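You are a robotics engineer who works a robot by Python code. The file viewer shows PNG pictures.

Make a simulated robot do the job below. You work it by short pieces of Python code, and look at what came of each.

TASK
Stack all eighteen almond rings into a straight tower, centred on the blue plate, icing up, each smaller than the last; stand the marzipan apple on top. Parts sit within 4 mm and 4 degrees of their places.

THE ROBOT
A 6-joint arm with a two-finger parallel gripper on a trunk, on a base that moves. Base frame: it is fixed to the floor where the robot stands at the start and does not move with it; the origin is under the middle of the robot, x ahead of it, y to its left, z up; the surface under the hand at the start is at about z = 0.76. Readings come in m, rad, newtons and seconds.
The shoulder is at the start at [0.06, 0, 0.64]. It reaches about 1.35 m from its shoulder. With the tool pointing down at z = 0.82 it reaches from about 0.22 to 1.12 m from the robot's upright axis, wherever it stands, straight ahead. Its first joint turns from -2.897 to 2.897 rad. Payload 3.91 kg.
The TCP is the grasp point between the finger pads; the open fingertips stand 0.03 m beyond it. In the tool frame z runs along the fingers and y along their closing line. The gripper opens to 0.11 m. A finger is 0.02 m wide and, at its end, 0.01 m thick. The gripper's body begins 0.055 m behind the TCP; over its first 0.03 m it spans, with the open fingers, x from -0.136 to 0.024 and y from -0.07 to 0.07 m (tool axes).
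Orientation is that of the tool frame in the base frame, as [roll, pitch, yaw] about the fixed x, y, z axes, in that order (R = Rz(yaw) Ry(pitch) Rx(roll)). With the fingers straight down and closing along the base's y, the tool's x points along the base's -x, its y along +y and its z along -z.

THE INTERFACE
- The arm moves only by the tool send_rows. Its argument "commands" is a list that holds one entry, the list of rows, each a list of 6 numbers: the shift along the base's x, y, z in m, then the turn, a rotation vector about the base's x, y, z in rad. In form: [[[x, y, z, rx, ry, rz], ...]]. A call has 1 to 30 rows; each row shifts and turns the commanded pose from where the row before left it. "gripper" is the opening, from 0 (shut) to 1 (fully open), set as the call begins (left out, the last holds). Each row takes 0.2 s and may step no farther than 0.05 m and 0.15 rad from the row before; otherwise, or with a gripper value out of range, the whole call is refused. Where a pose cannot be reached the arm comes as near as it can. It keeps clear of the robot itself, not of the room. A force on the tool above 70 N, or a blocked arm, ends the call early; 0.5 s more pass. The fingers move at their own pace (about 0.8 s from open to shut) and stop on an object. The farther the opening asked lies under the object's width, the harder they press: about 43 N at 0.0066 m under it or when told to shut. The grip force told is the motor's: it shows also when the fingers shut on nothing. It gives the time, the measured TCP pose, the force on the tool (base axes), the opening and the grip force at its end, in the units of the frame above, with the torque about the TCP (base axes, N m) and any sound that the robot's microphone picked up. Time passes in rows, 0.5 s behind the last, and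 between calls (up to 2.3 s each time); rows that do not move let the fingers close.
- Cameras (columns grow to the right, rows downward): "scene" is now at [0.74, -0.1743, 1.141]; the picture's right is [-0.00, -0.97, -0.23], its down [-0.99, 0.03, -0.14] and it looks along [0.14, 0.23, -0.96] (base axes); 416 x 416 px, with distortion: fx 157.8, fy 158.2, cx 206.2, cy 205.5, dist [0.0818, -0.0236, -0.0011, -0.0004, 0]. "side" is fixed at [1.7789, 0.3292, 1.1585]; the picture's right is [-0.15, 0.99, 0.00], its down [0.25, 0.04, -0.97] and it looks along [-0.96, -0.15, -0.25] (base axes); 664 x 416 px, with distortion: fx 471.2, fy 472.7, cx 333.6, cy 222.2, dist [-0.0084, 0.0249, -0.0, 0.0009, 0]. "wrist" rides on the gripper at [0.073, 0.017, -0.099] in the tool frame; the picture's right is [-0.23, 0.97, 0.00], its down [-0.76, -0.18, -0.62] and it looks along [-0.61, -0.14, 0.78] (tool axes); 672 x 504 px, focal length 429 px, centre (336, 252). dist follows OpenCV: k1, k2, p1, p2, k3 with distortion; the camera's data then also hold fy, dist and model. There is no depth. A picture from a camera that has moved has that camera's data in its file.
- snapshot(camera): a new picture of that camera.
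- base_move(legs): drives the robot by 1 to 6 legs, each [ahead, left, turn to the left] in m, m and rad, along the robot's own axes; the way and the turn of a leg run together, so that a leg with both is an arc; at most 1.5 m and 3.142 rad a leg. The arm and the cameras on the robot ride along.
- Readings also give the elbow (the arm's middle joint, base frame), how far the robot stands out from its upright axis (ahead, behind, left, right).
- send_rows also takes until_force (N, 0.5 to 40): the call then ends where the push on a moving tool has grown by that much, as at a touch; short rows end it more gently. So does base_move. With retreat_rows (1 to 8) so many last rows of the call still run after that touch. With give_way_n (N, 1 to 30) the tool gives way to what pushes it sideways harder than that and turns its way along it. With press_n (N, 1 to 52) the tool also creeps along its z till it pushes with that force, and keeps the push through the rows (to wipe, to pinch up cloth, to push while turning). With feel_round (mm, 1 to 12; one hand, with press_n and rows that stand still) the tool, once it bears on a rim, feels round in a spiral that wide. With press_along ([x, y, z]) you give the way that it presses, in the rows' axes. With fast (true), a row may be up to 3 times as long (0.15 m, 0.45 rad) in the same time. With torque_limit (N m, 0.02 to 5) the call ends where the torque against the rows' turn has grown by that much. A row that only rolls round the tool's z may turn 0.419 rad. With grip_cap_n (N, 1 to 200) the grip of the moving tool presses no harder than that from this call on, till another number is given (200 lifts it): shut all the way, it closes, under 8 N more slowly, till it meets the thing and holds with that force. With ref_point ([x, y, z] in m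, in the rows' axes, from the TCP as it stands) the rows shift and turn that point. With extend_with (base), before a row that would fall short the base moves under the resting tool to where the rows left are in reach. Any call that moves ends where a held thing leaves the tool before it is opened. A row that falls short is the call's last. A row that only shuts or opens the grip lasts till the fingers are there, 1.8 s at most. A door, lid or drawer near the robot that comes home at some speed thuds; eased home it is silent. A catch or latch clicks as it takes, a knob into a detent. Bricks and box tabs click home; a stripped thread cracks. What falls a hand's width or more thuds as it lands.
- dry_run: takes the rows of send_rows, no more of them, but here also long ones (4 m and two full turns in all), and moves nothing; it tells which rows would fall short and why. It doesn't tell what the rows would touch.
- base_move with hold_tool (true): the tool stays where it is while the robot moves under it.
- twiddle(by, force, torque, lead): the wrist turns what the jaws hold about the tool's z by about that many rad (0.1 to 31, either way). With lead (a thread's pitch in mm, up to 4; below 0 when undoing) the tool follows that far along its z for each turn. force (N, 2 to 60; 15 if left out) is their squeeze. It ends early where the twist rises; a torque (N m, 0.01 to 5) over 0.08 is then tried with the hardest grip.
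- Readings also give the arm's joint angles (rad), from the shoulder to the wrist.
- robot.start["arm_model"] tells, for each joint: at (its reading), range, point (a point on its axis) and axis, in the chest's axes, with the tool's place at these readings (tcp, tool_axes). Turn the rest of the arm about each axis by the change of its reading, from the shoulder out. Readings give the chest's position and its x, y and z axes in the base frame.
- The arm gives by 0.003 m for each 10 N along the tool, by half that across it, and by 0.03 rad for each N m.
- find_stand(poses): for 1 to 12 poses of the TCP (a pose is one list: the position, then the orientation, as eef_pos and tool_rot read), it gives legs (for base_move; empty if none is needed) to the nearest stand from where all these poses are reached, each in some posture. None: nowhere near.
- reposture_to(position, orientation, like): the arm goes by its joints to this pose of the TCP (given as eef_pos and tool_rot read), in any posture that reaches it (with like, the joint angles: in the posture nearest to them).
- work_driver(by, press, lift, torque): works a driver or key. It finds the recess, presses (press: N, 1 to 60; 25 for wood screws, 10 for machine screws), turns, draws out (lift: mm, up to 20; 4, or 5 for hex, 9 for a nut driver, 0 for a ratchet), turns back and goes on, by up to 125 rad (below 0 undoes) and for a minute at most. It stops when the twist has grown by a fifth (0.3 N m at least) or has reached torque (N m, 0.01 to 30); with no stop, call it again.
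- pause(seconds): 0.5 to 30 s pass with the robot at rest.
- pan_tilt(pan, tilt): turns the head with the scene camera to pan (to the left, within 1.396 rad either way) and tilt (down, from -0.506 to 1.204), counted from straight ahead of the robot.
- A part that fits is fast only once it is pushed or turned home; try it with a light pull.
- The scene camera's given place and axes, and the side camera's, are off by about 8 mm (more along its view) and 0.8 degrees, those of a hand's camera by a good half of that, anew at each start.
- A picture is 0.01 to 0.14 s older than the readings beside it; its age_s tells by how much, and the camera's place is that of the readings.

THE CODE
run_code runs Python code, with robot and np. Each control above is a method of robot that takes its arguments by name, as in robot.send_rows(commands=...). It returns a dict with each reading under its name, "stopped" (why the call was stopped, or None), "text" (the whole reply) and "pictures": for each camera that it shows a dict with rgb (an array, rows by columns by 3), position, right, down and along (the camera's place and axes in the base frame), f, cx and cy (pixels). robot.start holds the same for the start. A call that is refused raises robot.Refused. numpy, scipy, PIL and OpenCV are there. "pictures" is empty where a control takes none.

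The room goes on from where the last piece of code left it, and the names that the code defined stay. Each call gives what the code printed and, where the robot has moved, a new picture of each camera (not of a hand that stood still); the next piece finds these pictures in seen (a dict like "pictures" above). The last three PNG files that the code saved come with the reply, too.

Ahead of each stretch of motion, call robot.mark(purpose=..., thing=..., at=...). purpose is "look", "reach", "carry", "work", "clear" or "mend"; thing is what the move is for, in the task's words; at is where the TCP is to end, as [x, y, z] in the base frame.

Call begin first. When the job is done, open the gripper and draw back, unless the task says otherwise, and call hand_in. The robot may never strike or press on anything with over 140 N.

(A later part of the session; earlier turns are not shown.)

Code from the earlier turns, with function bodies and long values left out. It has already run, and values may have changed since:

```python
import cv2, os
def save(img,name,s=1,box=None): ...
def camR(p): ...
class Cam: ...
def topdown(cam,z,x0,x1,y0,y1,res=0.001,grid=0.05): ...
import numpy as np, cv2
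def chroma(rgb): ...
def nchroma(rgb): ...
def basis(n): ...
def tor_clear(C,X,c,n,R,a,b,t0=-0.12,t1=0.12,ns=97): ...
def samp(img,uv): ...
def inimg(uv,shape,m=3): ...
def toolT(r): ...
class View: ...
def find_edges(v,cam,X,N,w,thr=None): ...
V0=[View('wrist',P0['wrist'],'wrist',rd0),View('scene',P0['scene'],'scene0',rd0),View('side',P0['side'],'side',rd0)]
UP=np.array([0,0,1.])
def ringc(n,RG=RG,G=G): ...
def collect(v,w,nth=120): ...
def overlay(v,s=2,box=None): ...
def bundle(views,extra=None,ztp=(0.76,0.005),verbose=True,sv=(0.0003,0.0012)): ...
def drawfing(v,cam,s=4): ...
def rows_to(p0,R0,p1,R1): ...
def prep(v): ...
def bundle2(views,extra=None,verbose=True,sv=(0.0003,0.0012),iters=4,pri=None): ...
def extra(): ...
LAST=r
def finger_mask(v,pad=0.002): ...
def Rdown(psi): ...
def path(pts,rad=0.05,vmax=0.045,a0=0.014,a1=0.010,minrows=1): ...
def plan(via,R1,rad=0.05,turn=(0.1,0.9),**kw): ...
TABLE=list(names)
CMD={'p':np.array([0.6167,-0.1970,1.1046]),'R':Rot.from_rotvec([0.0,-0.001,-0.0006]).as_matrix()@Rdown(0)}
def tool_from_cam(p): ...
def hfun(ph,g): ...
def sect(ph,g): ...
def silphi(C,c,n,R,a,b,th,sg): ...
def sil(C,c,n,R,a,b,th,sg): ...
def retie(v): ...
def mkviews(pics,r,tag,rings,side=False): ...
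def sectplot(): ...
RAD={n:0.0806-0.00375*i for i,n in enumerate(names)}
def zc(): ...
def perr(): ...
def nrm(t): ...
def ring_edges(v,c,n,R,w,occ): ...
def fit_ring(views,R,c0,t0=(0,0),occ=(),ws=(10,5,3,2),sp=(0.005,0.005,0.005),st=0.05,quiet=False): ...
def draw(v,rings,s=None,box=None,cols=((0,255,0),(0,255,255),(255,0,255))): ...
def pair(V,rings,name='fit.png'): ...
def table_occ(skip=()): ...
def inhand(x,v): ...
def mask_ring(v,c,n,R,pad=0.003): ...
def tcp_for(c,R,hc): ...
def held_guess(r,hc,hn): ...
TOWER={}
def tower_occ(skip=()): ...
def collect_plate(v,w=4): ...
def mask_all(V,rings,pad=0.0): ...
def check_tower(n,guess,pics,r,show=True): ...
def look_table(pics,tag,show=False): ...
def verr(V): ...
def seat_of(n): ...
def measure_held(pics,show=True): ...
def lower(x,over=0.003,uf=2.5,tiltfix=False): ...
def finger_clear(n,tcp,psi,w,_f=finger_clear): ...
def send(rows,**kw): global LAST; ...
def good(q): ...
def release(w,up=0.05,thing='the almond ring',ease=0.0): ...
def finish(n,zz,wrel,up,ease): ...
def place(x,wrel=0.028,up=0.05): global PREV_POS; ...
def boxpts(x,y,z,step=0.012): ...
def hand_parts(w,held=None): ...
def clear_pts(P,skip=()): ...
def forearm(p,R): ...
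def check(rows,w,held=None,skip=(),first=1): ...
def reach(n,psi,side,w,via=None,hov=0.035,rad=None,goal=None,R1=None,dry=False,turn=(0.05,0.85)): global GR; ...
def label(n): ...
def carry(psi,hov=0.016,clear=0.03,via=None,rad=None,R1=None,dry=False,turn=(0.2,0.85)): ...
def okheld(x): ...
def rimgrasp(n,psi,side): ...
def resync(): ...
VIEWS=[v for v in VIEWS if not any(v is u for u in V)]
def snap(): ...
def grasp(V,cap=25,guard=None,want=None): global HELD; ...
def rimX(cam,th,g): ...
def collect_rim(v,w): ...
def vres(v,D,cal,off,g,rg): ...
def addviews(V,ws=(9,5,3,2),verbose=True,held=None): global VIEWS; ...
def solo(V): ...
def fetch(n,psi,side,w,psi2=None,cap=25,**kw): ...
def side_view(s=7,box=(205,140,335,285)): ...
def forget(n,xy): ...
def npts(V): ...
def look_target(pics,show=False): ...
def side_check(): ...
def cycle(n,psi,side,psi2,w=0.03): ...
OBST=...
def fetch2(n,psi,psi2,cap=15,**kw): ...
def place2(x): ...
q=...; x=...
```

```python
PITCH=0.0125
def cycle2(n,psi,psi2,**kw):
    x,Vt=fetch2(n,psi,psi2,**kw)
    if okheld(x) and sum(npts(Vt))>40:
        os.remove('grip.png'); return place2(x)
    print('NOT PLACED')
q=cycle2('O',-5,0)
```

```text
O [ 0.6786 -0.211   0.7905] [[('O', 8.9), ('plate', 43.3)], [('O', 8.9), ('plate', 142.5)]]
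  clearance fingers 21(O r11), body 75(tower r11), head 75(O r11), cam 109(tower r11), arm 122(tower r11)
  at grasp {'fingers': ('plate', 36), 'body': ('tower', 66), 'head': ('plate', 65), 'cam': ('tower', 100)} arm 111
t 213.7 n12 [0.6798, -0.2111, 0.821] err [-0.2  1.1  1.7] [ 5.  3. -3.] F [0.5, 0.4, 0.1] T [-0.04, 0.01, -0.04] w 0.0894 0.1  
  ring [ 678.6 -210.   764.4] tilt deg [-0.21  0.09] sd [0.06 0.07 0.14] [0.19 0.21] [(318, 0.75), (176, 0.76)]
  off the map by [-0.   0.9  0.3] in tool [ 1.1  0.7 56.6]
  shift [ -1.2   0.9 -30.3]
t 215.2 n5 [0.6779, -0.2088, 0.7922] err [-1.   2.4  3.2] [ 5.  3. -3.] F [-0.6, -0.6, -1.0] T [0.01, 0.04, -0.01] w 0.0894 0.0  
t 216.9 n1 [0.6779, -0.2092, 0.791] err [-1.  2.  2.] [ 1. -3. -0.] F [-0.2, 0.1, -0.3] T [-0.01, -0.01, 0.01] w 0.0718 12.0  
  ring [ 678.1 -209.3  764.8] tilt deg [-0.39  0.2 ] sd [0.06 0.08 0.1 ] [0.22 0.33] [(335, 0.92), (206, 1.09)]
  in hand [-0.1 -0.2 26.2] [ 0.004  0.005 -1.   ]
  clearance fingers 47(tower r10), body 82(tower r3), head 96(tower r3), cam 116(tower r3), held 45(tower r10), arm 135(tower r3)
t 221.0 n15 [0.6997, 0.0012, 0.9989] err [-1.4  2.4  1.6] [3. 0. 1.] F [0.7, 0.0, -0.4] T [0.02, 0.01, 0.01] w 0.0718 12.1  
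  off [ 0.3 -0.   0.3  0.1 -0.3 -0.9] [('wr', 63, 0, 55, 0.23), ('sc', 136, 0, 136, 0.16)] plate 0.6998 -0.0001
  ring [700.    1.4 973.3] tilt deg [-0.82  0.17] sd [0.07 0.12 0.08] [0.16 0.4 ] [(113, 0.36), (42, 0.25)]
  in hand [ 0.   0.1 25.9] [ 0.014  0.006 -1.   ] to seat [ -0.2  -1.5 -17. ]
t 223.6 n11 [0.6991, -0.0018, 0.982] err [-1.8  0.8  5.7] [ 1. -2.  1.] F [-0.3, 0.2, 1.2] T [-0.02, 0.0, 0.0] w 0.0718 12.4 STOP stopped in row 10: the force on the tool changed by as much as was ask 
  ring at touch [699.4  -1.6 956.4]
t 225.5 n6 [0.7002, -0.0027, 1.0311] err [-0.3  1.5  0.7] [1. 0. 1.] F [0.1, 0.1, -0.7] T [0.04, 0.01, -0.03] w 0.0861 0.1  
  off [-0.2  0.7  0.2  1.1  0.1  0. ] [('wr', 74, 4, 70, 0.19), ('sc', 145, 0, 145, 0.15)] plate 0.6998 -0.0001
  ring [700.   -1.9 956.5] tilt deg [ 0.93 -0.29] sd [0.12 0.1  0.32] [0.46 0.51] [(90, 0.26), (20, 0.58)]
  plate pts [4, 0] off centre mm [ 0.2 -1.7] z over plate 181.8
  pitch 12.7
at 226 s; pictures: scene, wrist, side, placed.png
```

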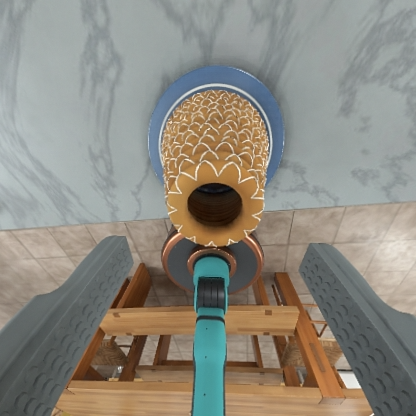

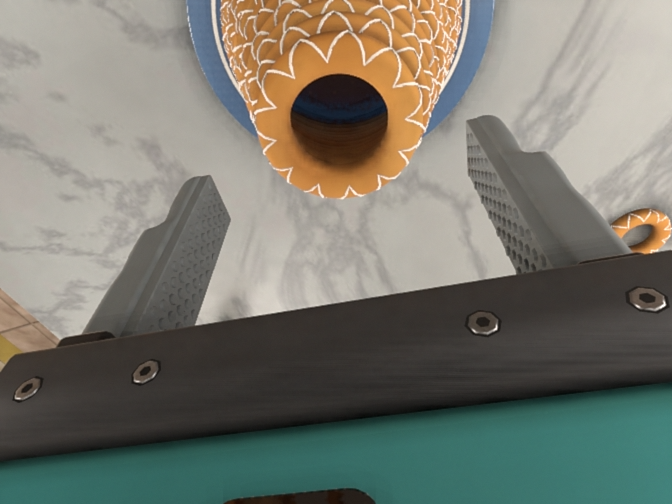

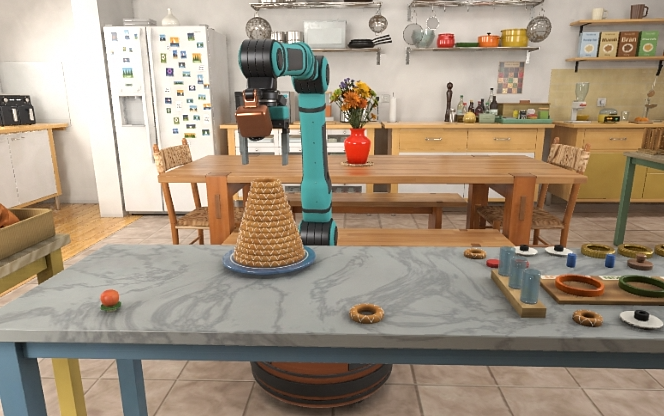

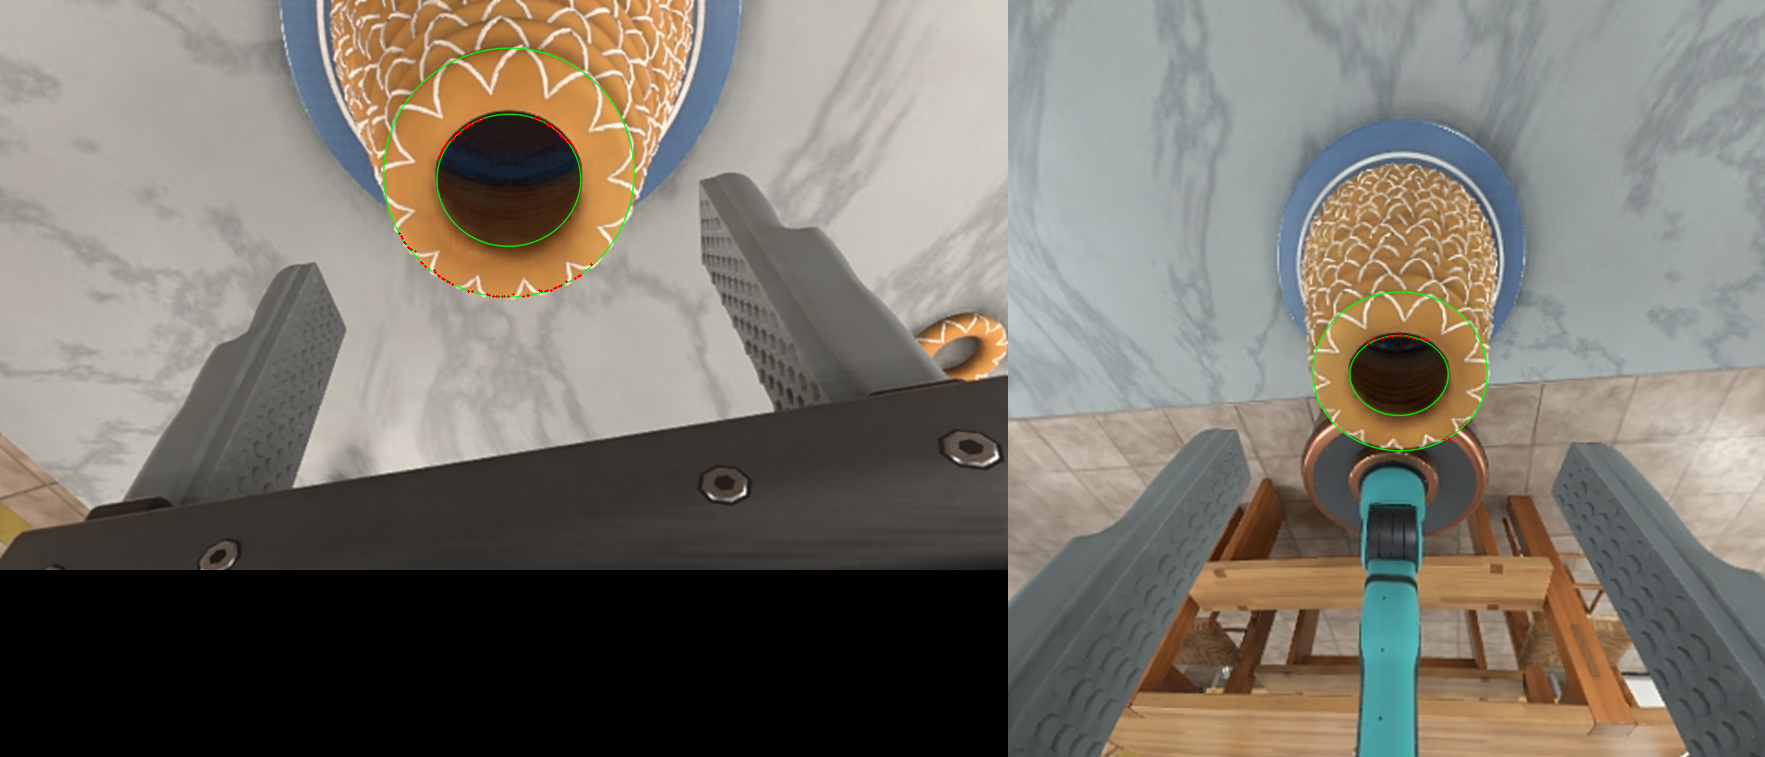

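```python
def lower(x,over=0.003,uf=2.5,gain=0.65):
    n=HELD['n']; e0=perr(); d=seat_of(n)-x[:3]; d[:2]*=gain; h=-d[2]-0.0016
    robot.mark(purpose='carry',thing=label(n)+', onto the tower',at=(np.array(LAST['eef_pos'])+d).tolist())
    k=int(np.ceil(h/0.0042)); w=np.ones(k); w[0]=0.8; w[-1]=0.6; w*=h/w.sum()
    m=int(np.ceil((0.0016+over)/0.0008)); rows=np.zeros((k+m,6)); rows[:k,2]=-w; rows[k:,2]=-0.0008
    j=max(1,min(3,k-1)); rows[:j,:2]=d[:2]/j
    R0=CMD['R'].copy(); r=send(rows,until_force=uf)
    if r['stopped']: CMD['p']=np.array(r['eef_pos'])-e0; CMD['R']=R0
    Rt,pt=toolT(r); print('  at touch',np.round((x[:3]+pt-(np.array(PREV_POS)))*1000,1))
    return r
q=cycle2('P',12,12)
side_view(s=6,box=(205,140,335,285))
```

```text
P [0.9692 0.2651 0.7905] [[('P', 8.9), ('plate', 279.6)], [('P', 8.9), ('plate', 230.2)]]
  clearance fingers 21(P r15), body 101(P r15), head 75(P r15), cam 127(P r15), arm 106(tower r15)
  at grasp {'fingers': ('rack', 214), 'body': ('rack', 213), 'head': ('rack', 227), 'cam': ('plate', 197)} arm 99
t 229.9 n16 [0.968, 0.2653, 0.8206] err [-2.6  1.4  1.3] [-1. -1. -3.] F [-0.3, 0.4, 0.8] T [0.02, 0.0, -0.01] w 0.0816 0.1  
  ring [967.6 264.1 764.2] tilt deg [-0.22 -0.01] sd [0.07 0.07 0.15] [0.19 0.21] [(271, 0.8), (158, 0.66)]
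  off the map by [-1.6 -0.9  0.1] in tool [ 0.7 -1.  56.4]
  shift [ -0.5  -1.1 -30.1]
t 231.3 n5 [0.9688, 0.2657, 0.7906] err [-1.3  2.9  1.5] [-1. -1. -1.] F [0.3, 0.5, -0.5] T [-0.02, 0.02, -0.02] w 0.0816 0.1  
t 233.0 n1 [0.9691, 0.2654, 0.7903] err [-1.   2.6  1.2] [-4.  3. -1.] F [0.3, 1.0, 0.1] T [0.01, -0.02, -0.01] w 0.0635 12.1  
  ring [969.  265.2 764.2] tilt deg [-0.41  0.22] sd [0.06 0.08 0.09] [0.25 0.37] [(277, 0.85), (176, 0.88)]
  in hand [ 0.  -0.1 26.1] [ 0.01   0.002 -1.   ]
  clearance fingers 47(tower r14), body 129(tower r14), head 107(tower r14), cam 155(tower r14), held 45(tower r14), arm 113(tower r3)
t 237.8 n19 [0.6984, 0.0007, 1.0129] err [-2.8  1.9  3. ] [-2.  2.  1.] F [0.3, 0.2, -0.2] T [-0.02, 0.01, -0.02] w 0.0635 12.2  
  off [ 0.8  0.5 -0.4  0.9 -1.1  0. ] [('wr', 59, 0, 59, 0.27), ('sc', 138, 0, 138, 0.22)] plate 0.6998 -0.0002
  ring [699.4   1.1 986.8] tilt deg [-0.29 -0.32] sd [0.28 0.18 0.11] [0.73 0.64] [(67, 0.25), (32, 0.46)]
  in hand [-0.2 -0.1 25.8] [ 0.007 -0.005 -1.   ] to seat [  0.5  -1.2 -17.8]
t 240.2 n11 [0.6992, 0.0013, 0.9938] err [-2.3  3.3  5.7] [-1.  2.  1.] F [0.4, 1.2, -0.1] T [-0.01, -0.01, 0.03] w 0.0635 12.1 STOP stopped in row 10: the force on the tool changed by as much as was ask 
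  at touch [700.2   1.7 967.7]
t 242.3 n6 [0.6999, 0.0023, 1.0425] err [-2.1  2.9  1.7] [-1.  2.  1.] F [-0.3, 0.4, 0.7] T [-0.01, -0.01, 0.0] w 0.0787 0.2  
  off [-0.4 -0.5  0.3 -0.5  0.3 -0. ] [('wr', 73, 0, 73, 0.22), ('sc', 149, 0, 149, 0.26)] plate 0.6998 -0.0001
  ring [699.4   0.8 968.3] tilt deg [ 0.46 -0.23] sd [0.13 0.13 0.29] [0.4  0.71] [(77, 0.21), (10, 0.69)]
  plate pts [0, 0] off centre mm [-0.4  1. ] z over plate 193.6
  pitch 11.8
at 242 s; pictures: scene, wrist, side, placed.png, side.png
```

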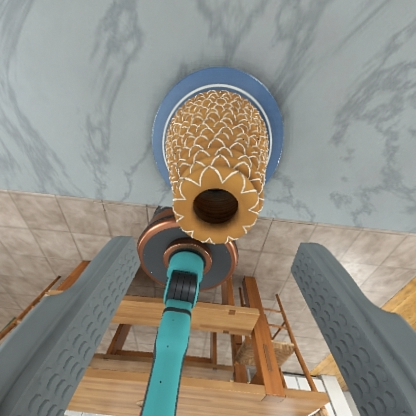

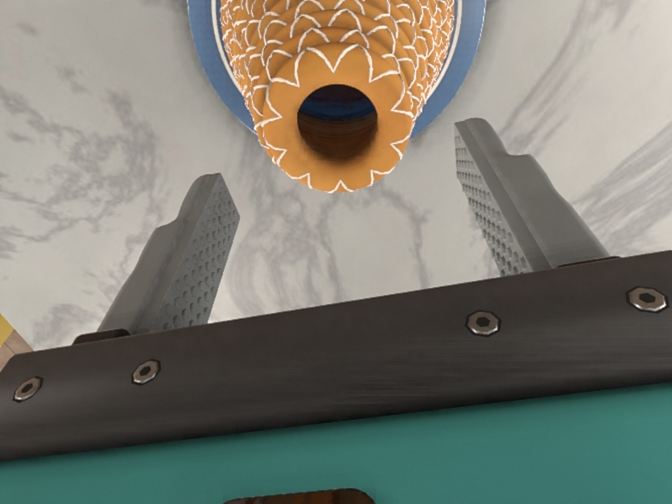

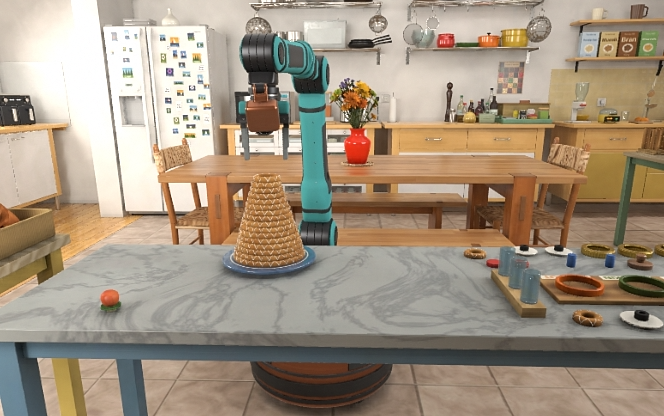

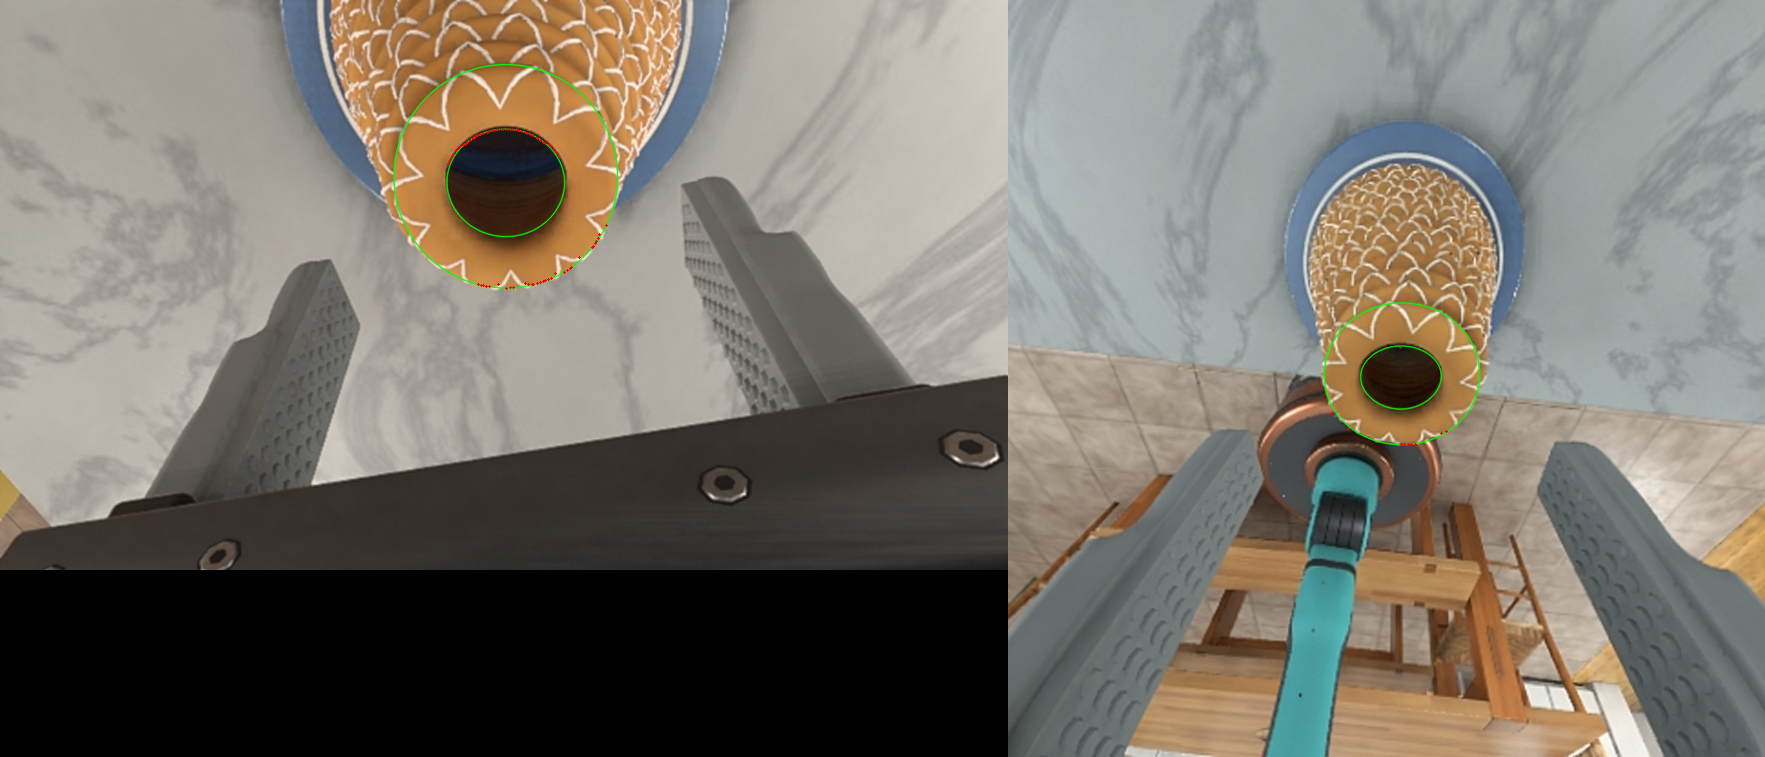

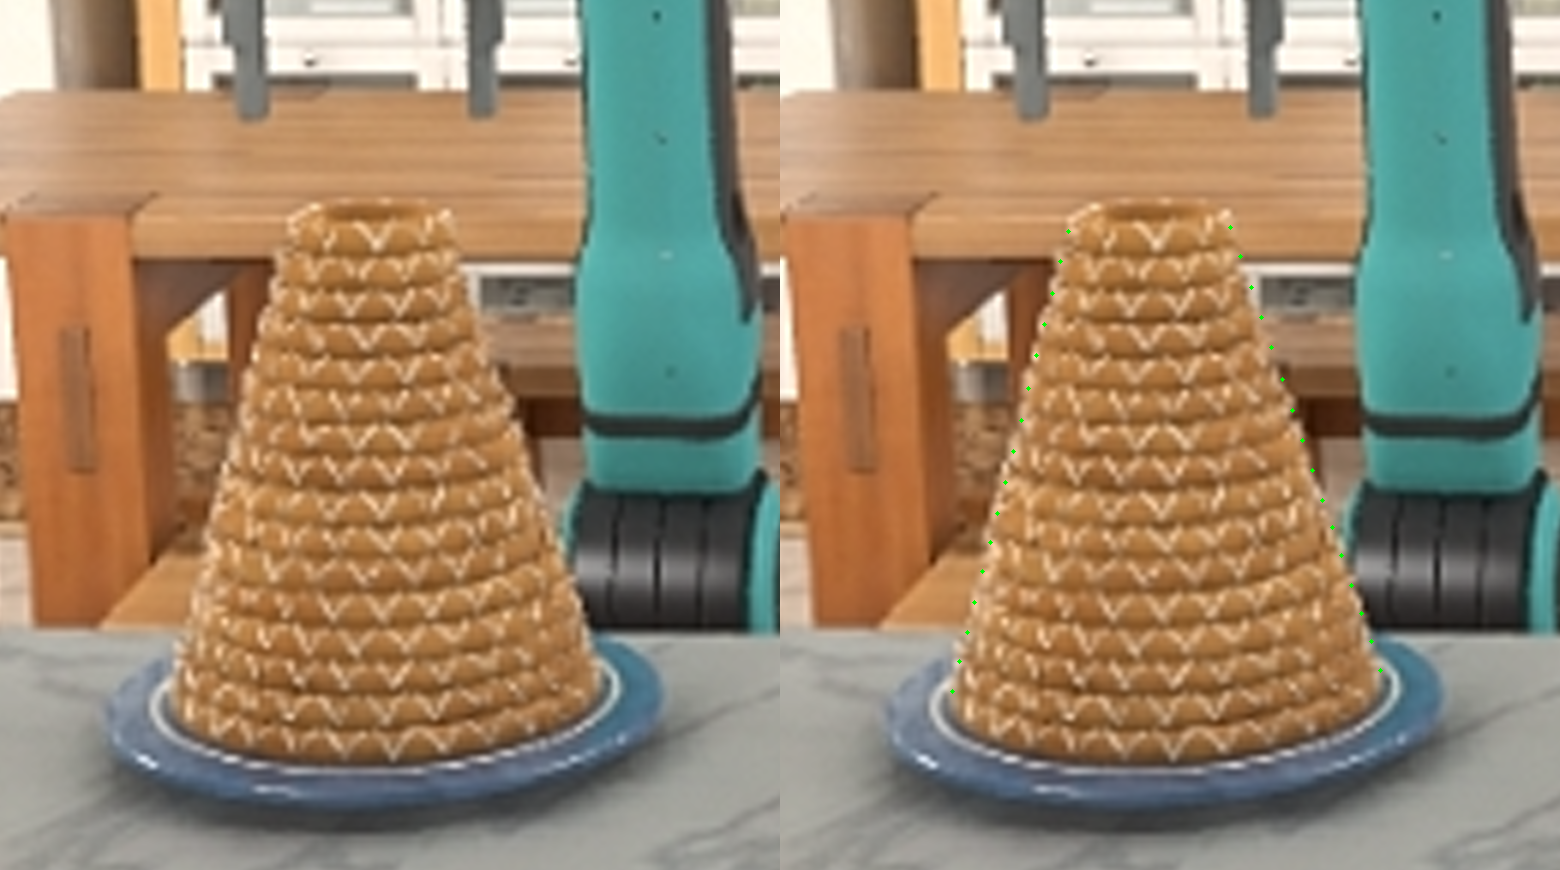

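```python
Vt=mkviews(seen,LAST,'x',TABLE)
for a,b in zip(Vt,VIEWS[-2:]): a.off=b.off
im=draw(Vt[0],[(TOWER[n][:3],UP,RAD[n]) for n in 'PON'],s=5)[20*5:210*5,230*5:440*5]
raw=cv2.resize(seen['wrist']['rgb'],None,fx=5,fy=5,interpolation=cv2.INTER_CUBIC)[20*5:210*5,230*5:440*5]
save(np.hstack([raw,im]),'top.png')
a=topdown(V0[1].cam(),0.764,0.45,1.05,0.35,0.85,res=0.0007); b=topdown(V0[2].cam(),0.76,0.45,1.05,0.35,0.85,res=0.0007)
save(np.hstack([a,b]),'left.png')
resync()
for a in (0,-15,-30): reach('Q',np.radians(a),0,0.074,hov=0.03,dry=True)
```

```text
Q [0.5858 0.5092 0.7905] [[('Q', 8.8), ('R', 327.3)], [('Q', 8.8), ('plate', 359.8)]]
  clearance fingers 21(Q r19), body 84(top r19), head 9(tube r19), cam 116(top r19), arm 172(tube r19)
  at grasp {'fingers': ('top', 34), 'body': ('top', 55), 'head': ('tube', 8), 'cam': ('top', 88)} arm 150
Q [0.5858 0.5092 0.7905] [[('Q', 8.8), ('R', 317.4)], [('Q', 8.8), ('plate', 361.8)]]
  clearance fingers 21(Q r19), body 84(top r19), head 13(tube r19), cam 112(top r19), arm 172(tube r19)
  at grasp {'fingers': ('red', 28), 'body': ('top', 55), 'head': ('tube', 13), 'cam': ('top', 83)} arm 150
Q [0.5858 0.5092 0.7905] [[('Q', 8.8), ('R', 310.0)], [('Q', 8.8), ('plate', 367.2)]]
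  clearance fingers 21(Q r18), body 87(top r18), head 47(tube r18), cam 109(top r18), arm 172(tube r18)
  at grasp {'fingers': ('red', 16), 'body': ('top', 60), 'head': ('red', 41), 'cam': ('top', 79)} arm 150
at 242 s; pictures: left.png
```

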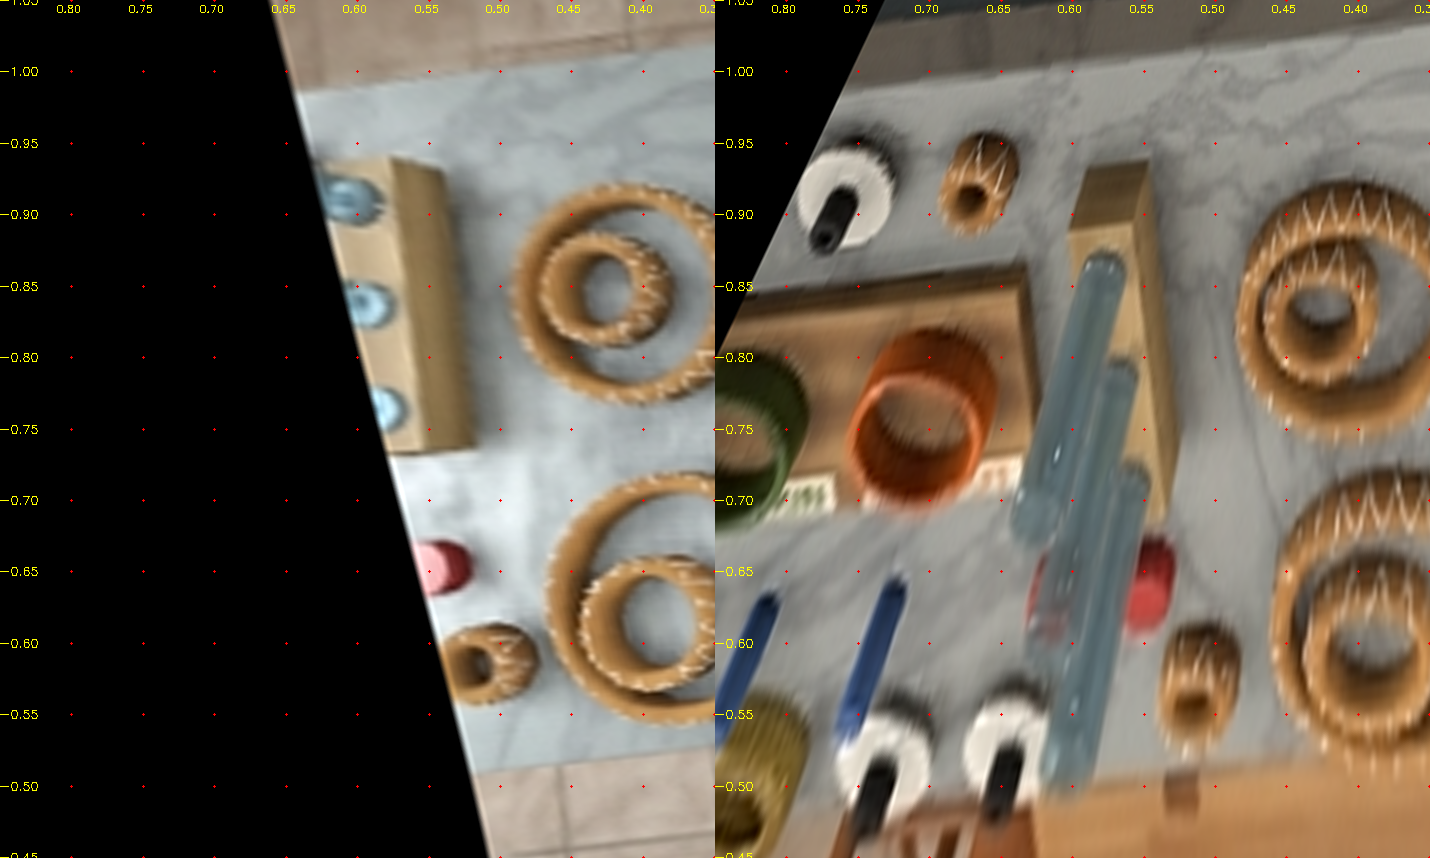

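View /workdir/runs/start0/top.png

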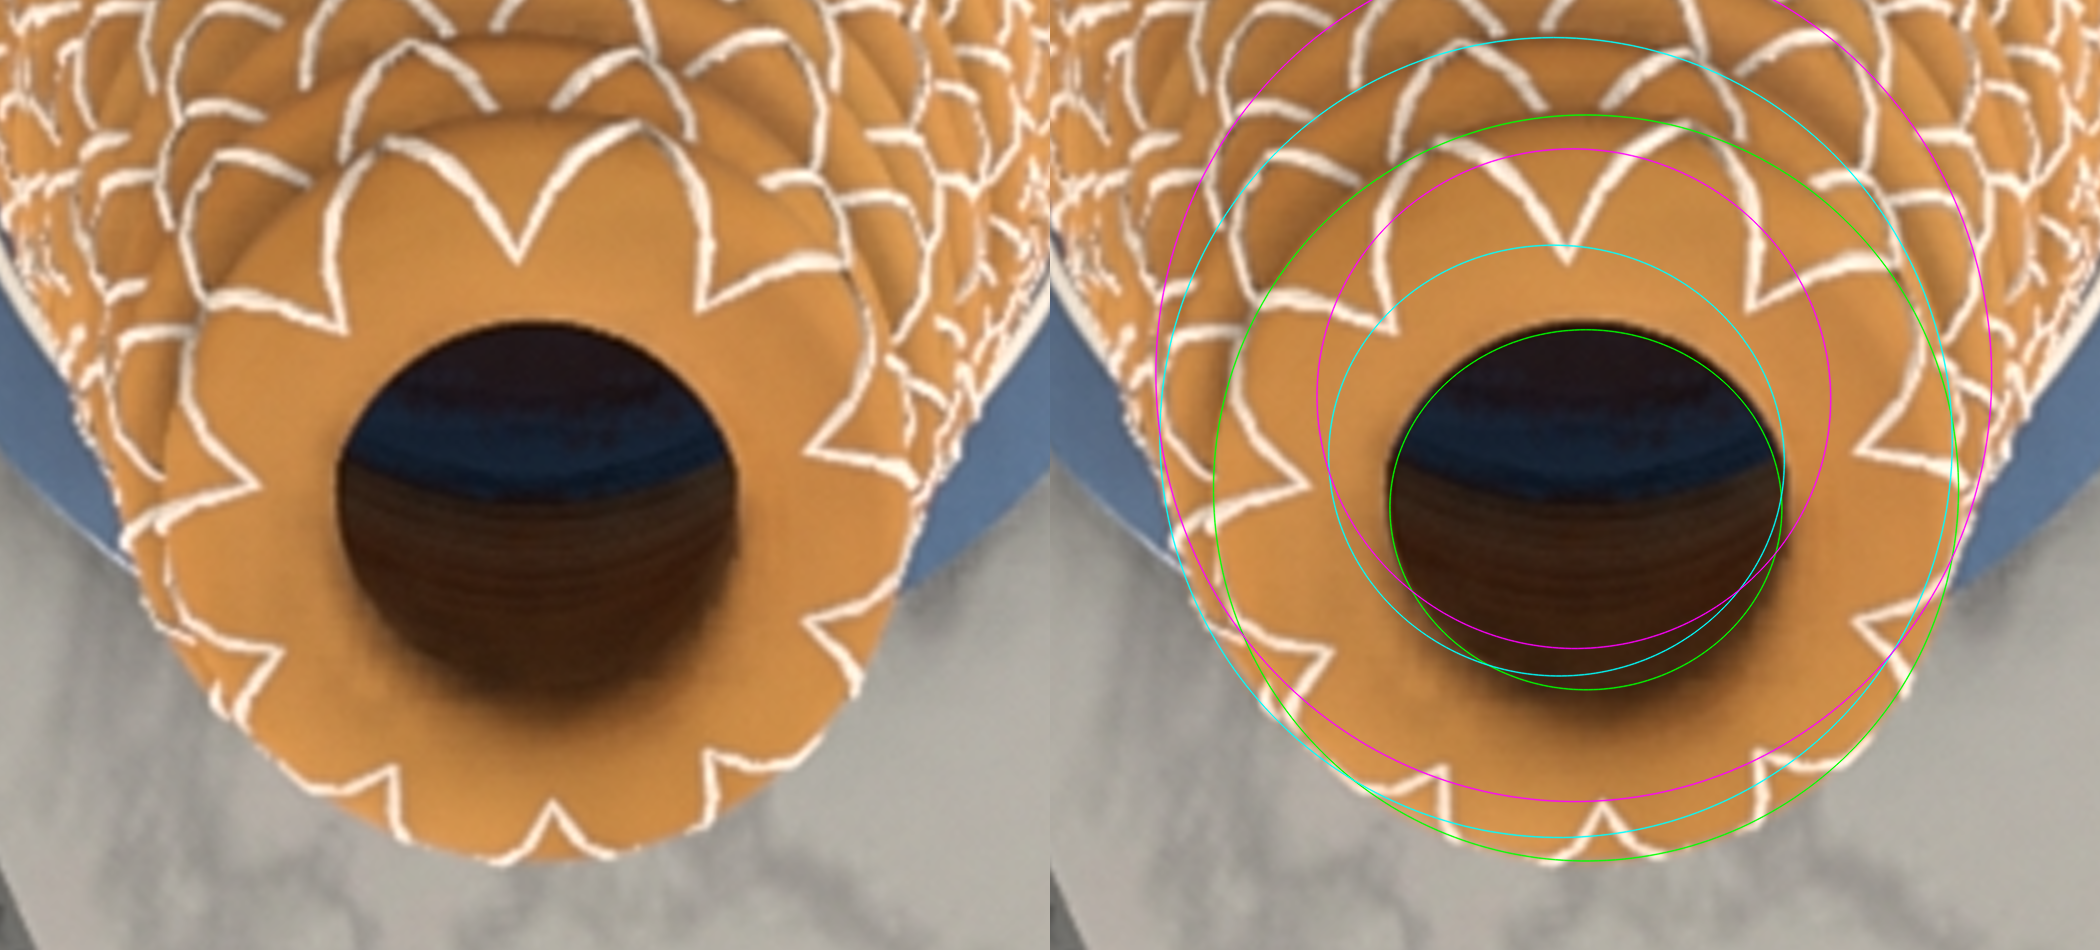

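```python
q=cycle2('Q',-28,5)
```

```text
Q [0.5858 0.5092 0.7905] [[('Q', 8.9), ('R', 310.8)], [('Q', 8.9), ('plate', 366.2)]]
  clearance fingers 21(Q r18), body 87(top r18), head 42(tube r18), cam 109(top r18), arm 172(tube r18)
  at grasp {'fingers': ('red', 18), 'body': ('top', 59), 'head': ('rack', 41), 'cam': ('top', 79)} arm 150
t 247.2 n19 [0.5861, 0.5078, 0.8218] err [-1.1 -0.2  2.5] [-1. -1.  5.] F [0.5, 0.0, -0.4] T [0.0, 0.01, -0.01] w 0.074 0.0  
  ring [585.2 510.  764.3] tilt deg [-0.1   0.09] sd [0.1  0.1  0.21] [0.22 0.22] [(231, 1.04), (129, 0.71)]
  off the map by [-0.6  0.8  0.2] in tool [ 1.9  1.6 57.5]
  shift [ -0.9   2.2 -31.2]
t 248.5 n5 [0.5849, 0.5092, 0.7912] err [-1.4 -1.   3.1] [-1. -1.  5.] F [0.8, -0.6, 0.4] T [-0.01, 0.01, -0.01] w 0.074 0.1  
t 250.3 n1 [0.5844, 0.5096, 0.7915] err [-1.9 -0.6  3.4] [ 2. -1.  3.] F [-0.6, -0.1, 0.2] T [-0.01, 0.02, 0.01] w 0.0565 12.3  
  ring [584.  509.7 764.9] tilt deg [-0.41  0.31] sd [0.09 0.11 0.13] [0.43 0.51] [(225, 1.14), (149, 1.11)]
  in hand [ 0.4 -0.2 26.6] [ 0.009  0.004 -1.   ]
  clearance fingers 47(tower r17), body 107(tube r3), head 54(tube r3), cam 140(top r3), held 45(tower r17), arm 197(tube r3)
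t 255.6 n22 [0.6999, -0.0011, 1.026] err [-1.7  0.   3.8] [1. 4. 0.] F [0.5, -0.6, -0.5] T [0.02, -0.01, 0.0] w 0.0565 12.5  
  off [ 0.4 -0.9 -0.9 -1.1 -0.6 -0. ] [('wr', 63, 0, 63, 0.22), ('sc', 142, 0, 142, 0.19)] plate 0.6998 -0.0001
  ring [700.   -2.2 999. ] tilt deg [ 0.1  -0.14] sd [0.22 0.16 0.1 ] [0.68 0.7 ] [(58, 0.14), (34, 0.28)]
  in hand [ 0.2 -0.1 26. ] [ 0.002 -0.002 -1.   ] to seat [ -0.2   2.  -18.2]
t 257.9 n11 [0.7011, 0.0002, 1.0063] err [-0.4  0.   6.3] [0. 3. 3.] F [0.1, -1.0, 0.8] T [0.0, -0.01, 0.01] w 0.0565 12.1 STOP stopped in row 9: the force on the tool changed by as much as was aske 
  at touch [701.2  -0.9 979.3]
t 259.9 n6 [0.7001, -0.001, 1.0563] err [-2.7 -1.2  3.8] [0. 5. 3.] F [1.1, -0.3, -0.4] T [0.02, -0.01, -0.02] w 0.0717 0.1  
  off [-0.  -0.   0.1  0.2 -0.2  0. ] [('wr', 74, 0, 74, 0.24), ('sc', 152, 0, 152, 0.18)] plate 0.6998 -0.0001
  ring [699.1  -0.5 981.8] tilt deg [-0.57  0.12] sd [0.21 0.13 0.48] [0.56 0.8 ] [(59, 0.27), (4, 0.69)]
  plate pts [0, 0] off centre mm [-0.7 -0.4] z over plate 207.1
  pitch 13.5
at 260 s; pictures: scene, wrist, side, placed.png
```

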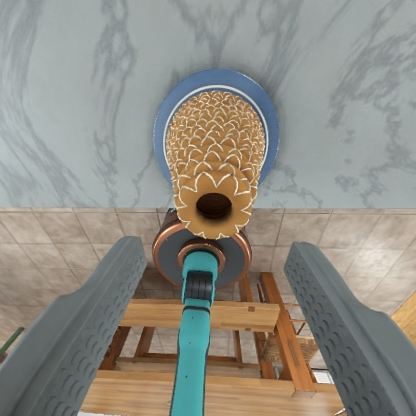

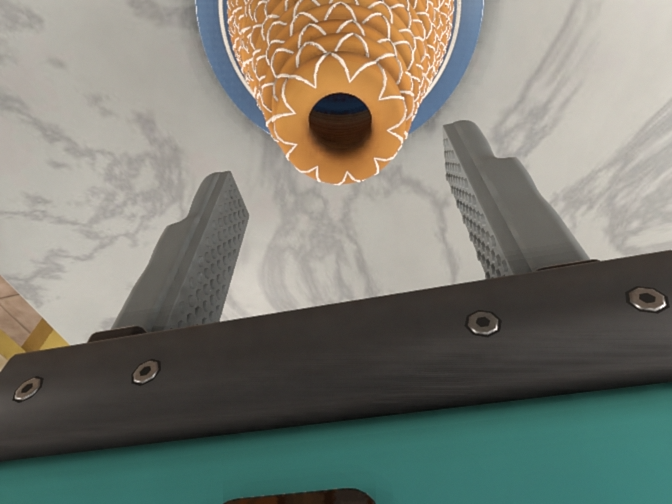

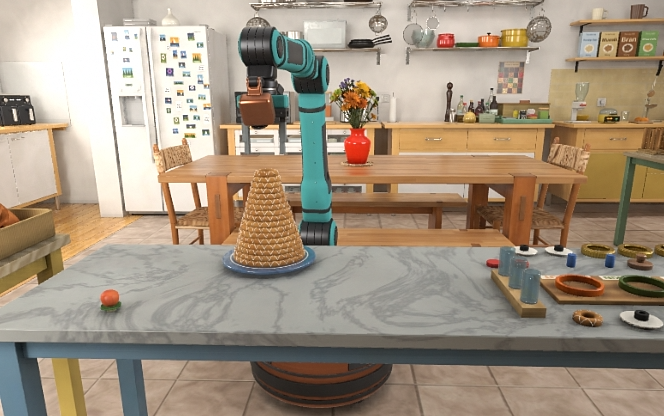

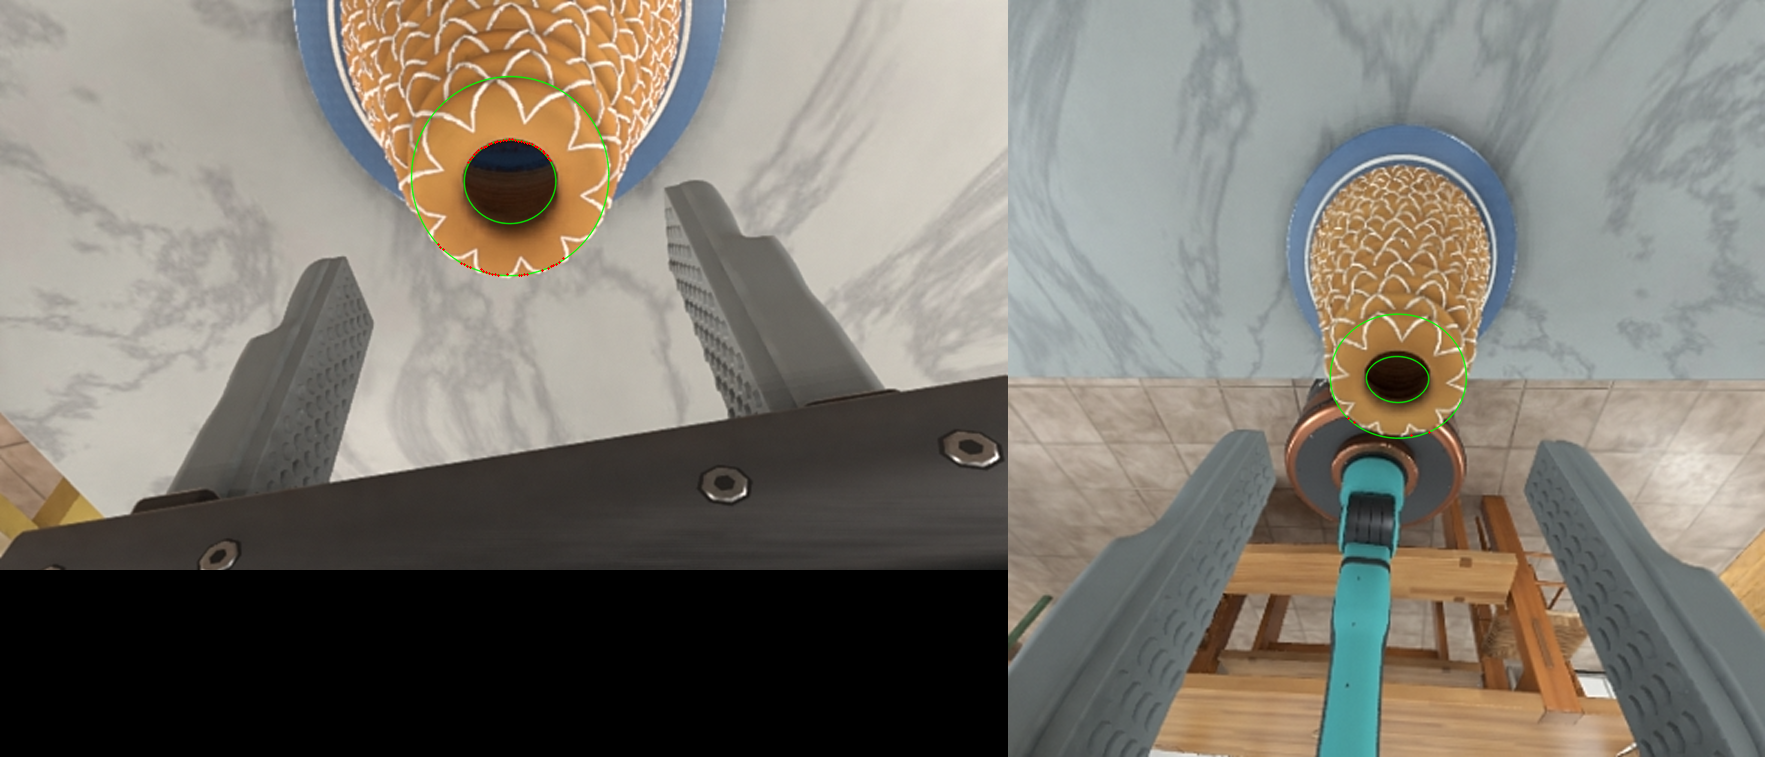

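```python
_ring_edges0=ring_edges
def ring_edges(v,c,n,R,w,occ):
    out=_ring_edges0(v,c,n,R,w,occ)
    if v.name=='side' or c[2]<0.9: return out
    out=[o for o in out if o[0]==1]
    cam=v.cam(); th=np.linspace(0,2*np.pi,120,endpoint=False); X,N=sil(cam.t,c,n,R,0,0,th,-1)
    uv=cam.proj(X); t=np.roll(uv,-1,0)-np.roll(uv,1,0); nn=np.stack([t[:,1],-t[:,0]],1); nn/=np.linalg.norm(nn,axis=1,keepdims=True)
    nn*=np.sign(((cam.proj(X+N*1e-4)-uv)*nn).sum(1))[:,None]; ss=np.arange(-w-3,w+3.01,0.25); I=[];E=[]
    for i in np.nonzero(N@n>0.1)[0]:
        pts=uv[i]+ss[:,None]*nn[i]
        if not inimg(pts,v.nc.shape,1).all() or samp(v.mask,pts).min()<0.99: continue
        p=samp(v.Rr,pts); g=p[:-4]-p[4:]; j=np.argmax(g[8:-8])+8+2; hi=p[j-9:j-5].mean(); lo=p[j+6:j+10].mean()
        if hi-lo<70 or lo>0.55*hi: continue
        h=(hi+lo)/2; k=np.nonzero((p[j-5:j+5]>=h)&(p[j-4:j+6]<h))[0]
        if len(k)==0: continue
        k=k[0]+j-5; I.append(i); E.append(uv[i]+nn[i]*(ss[k]+0.25*(p[k]-h)/(p[k]-p[k+1])))
    if I: out.append((-1,th[I],np.array(E),nn[I]))
    return out
Vt=mkviews(seen,LAST,'x',TABLE)
for a,b in zip(Vt,VIEWS[-2:]): a.off=b.off
x=fit_ring(Vt,RAD['Q'],TOWER['Q'][:3],occ=tower_occ(['Q']),ws=(5,3,2),st=0.008); TOWER['Q']=x
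pair(Vt,[(x[:3],nrm(x[3:]),RAD['Q'])])
print(robot.find_stand(poses=[[0.9335,0.661,0.79,np.pi,0,np.pi+0.6],[0.7,0,1.05,np.pi,0,np.pi],[1.008,-0.223,0.80,np.pi,0,np.pi]])['text'])
```

```text
ring [700.   -0.5 978.4] tilt deg [-0.19  0.06] sd [0.09 0.12 0.22] [0.42 0.45] [(66, 0.49), (45, 0.33)]
legs: [[0.225, 0.15, 0.0]]
at 260 s; pictures: scene, wrist, side, fit.png
```

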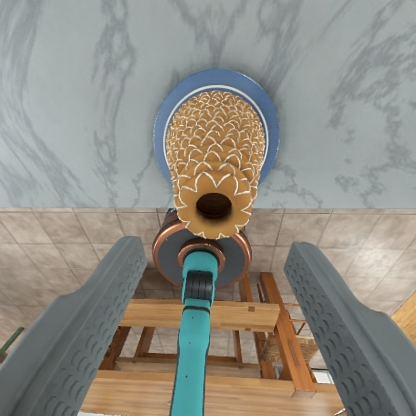

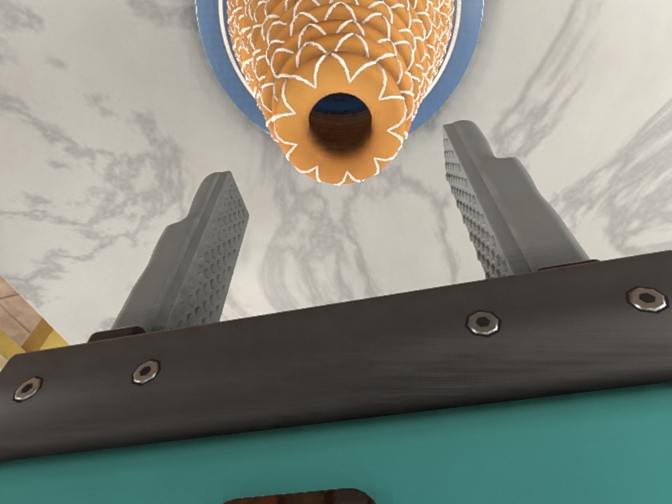

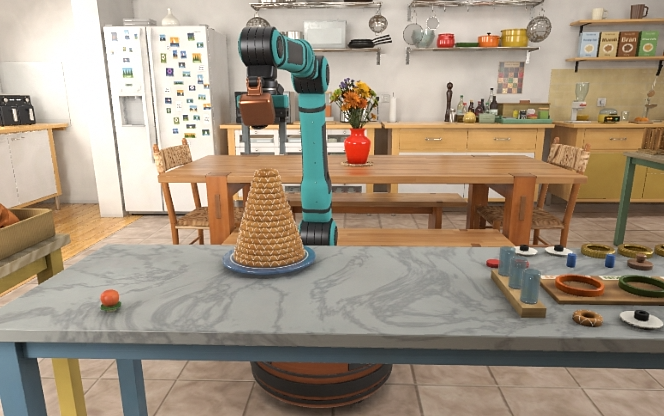

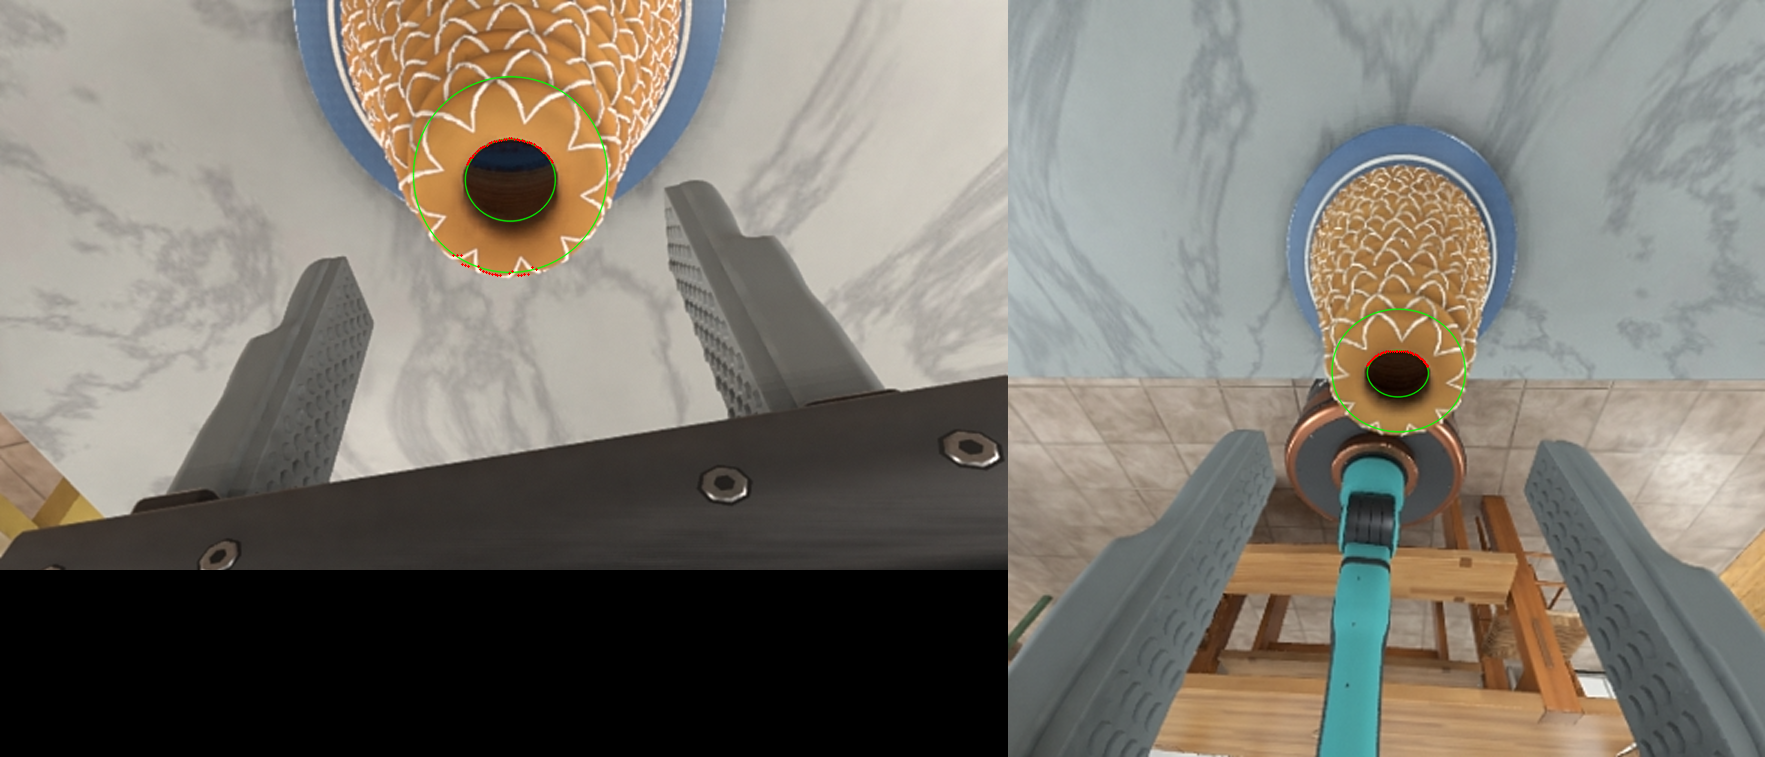

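```python
TOWER['Q'][2]=0.9802
robot.mark(purpose='reach',thing='almond ring 18 of 18, out of reach from here',at=[0.82,0.0,1.056])
before=LAST
r=robot.base_move(legs=[[0.12,0,0]]); LAST=r; print(r['text'])
```

```text
time: 261.5
eef_pos: [0.8192, -0.0006, 1.0573]
tool_rot: [3.141, -0.005, -3.051]
force: [-0.3, 0.4, 0.0]
wrist_torque: [0.01, 0.01, 0.0]
gripper_width: 0.0717
finger_force: 0.0
joint angles: [0.0, 0.072, 0.0, 1.517, -0.002, 1.555, -0.091]
elbow: [0.266, -0.0011, 1.2284]
robot x, y, heading: [0.118, -0.0005, -0.001]
stands out: [0.813, 0.305, 0.305, 0.305]
chest position: [0.1814, 0.0002, 0.6402]
chest axes: [[1.0, 0.0, -0.0035], [0.0, 1.0, 0.0], [0.0035, 0.0, 1.0]]
head pan, tilt: [0.047, 0.525]
at 262 s; pictures: scene, wrist, side
```

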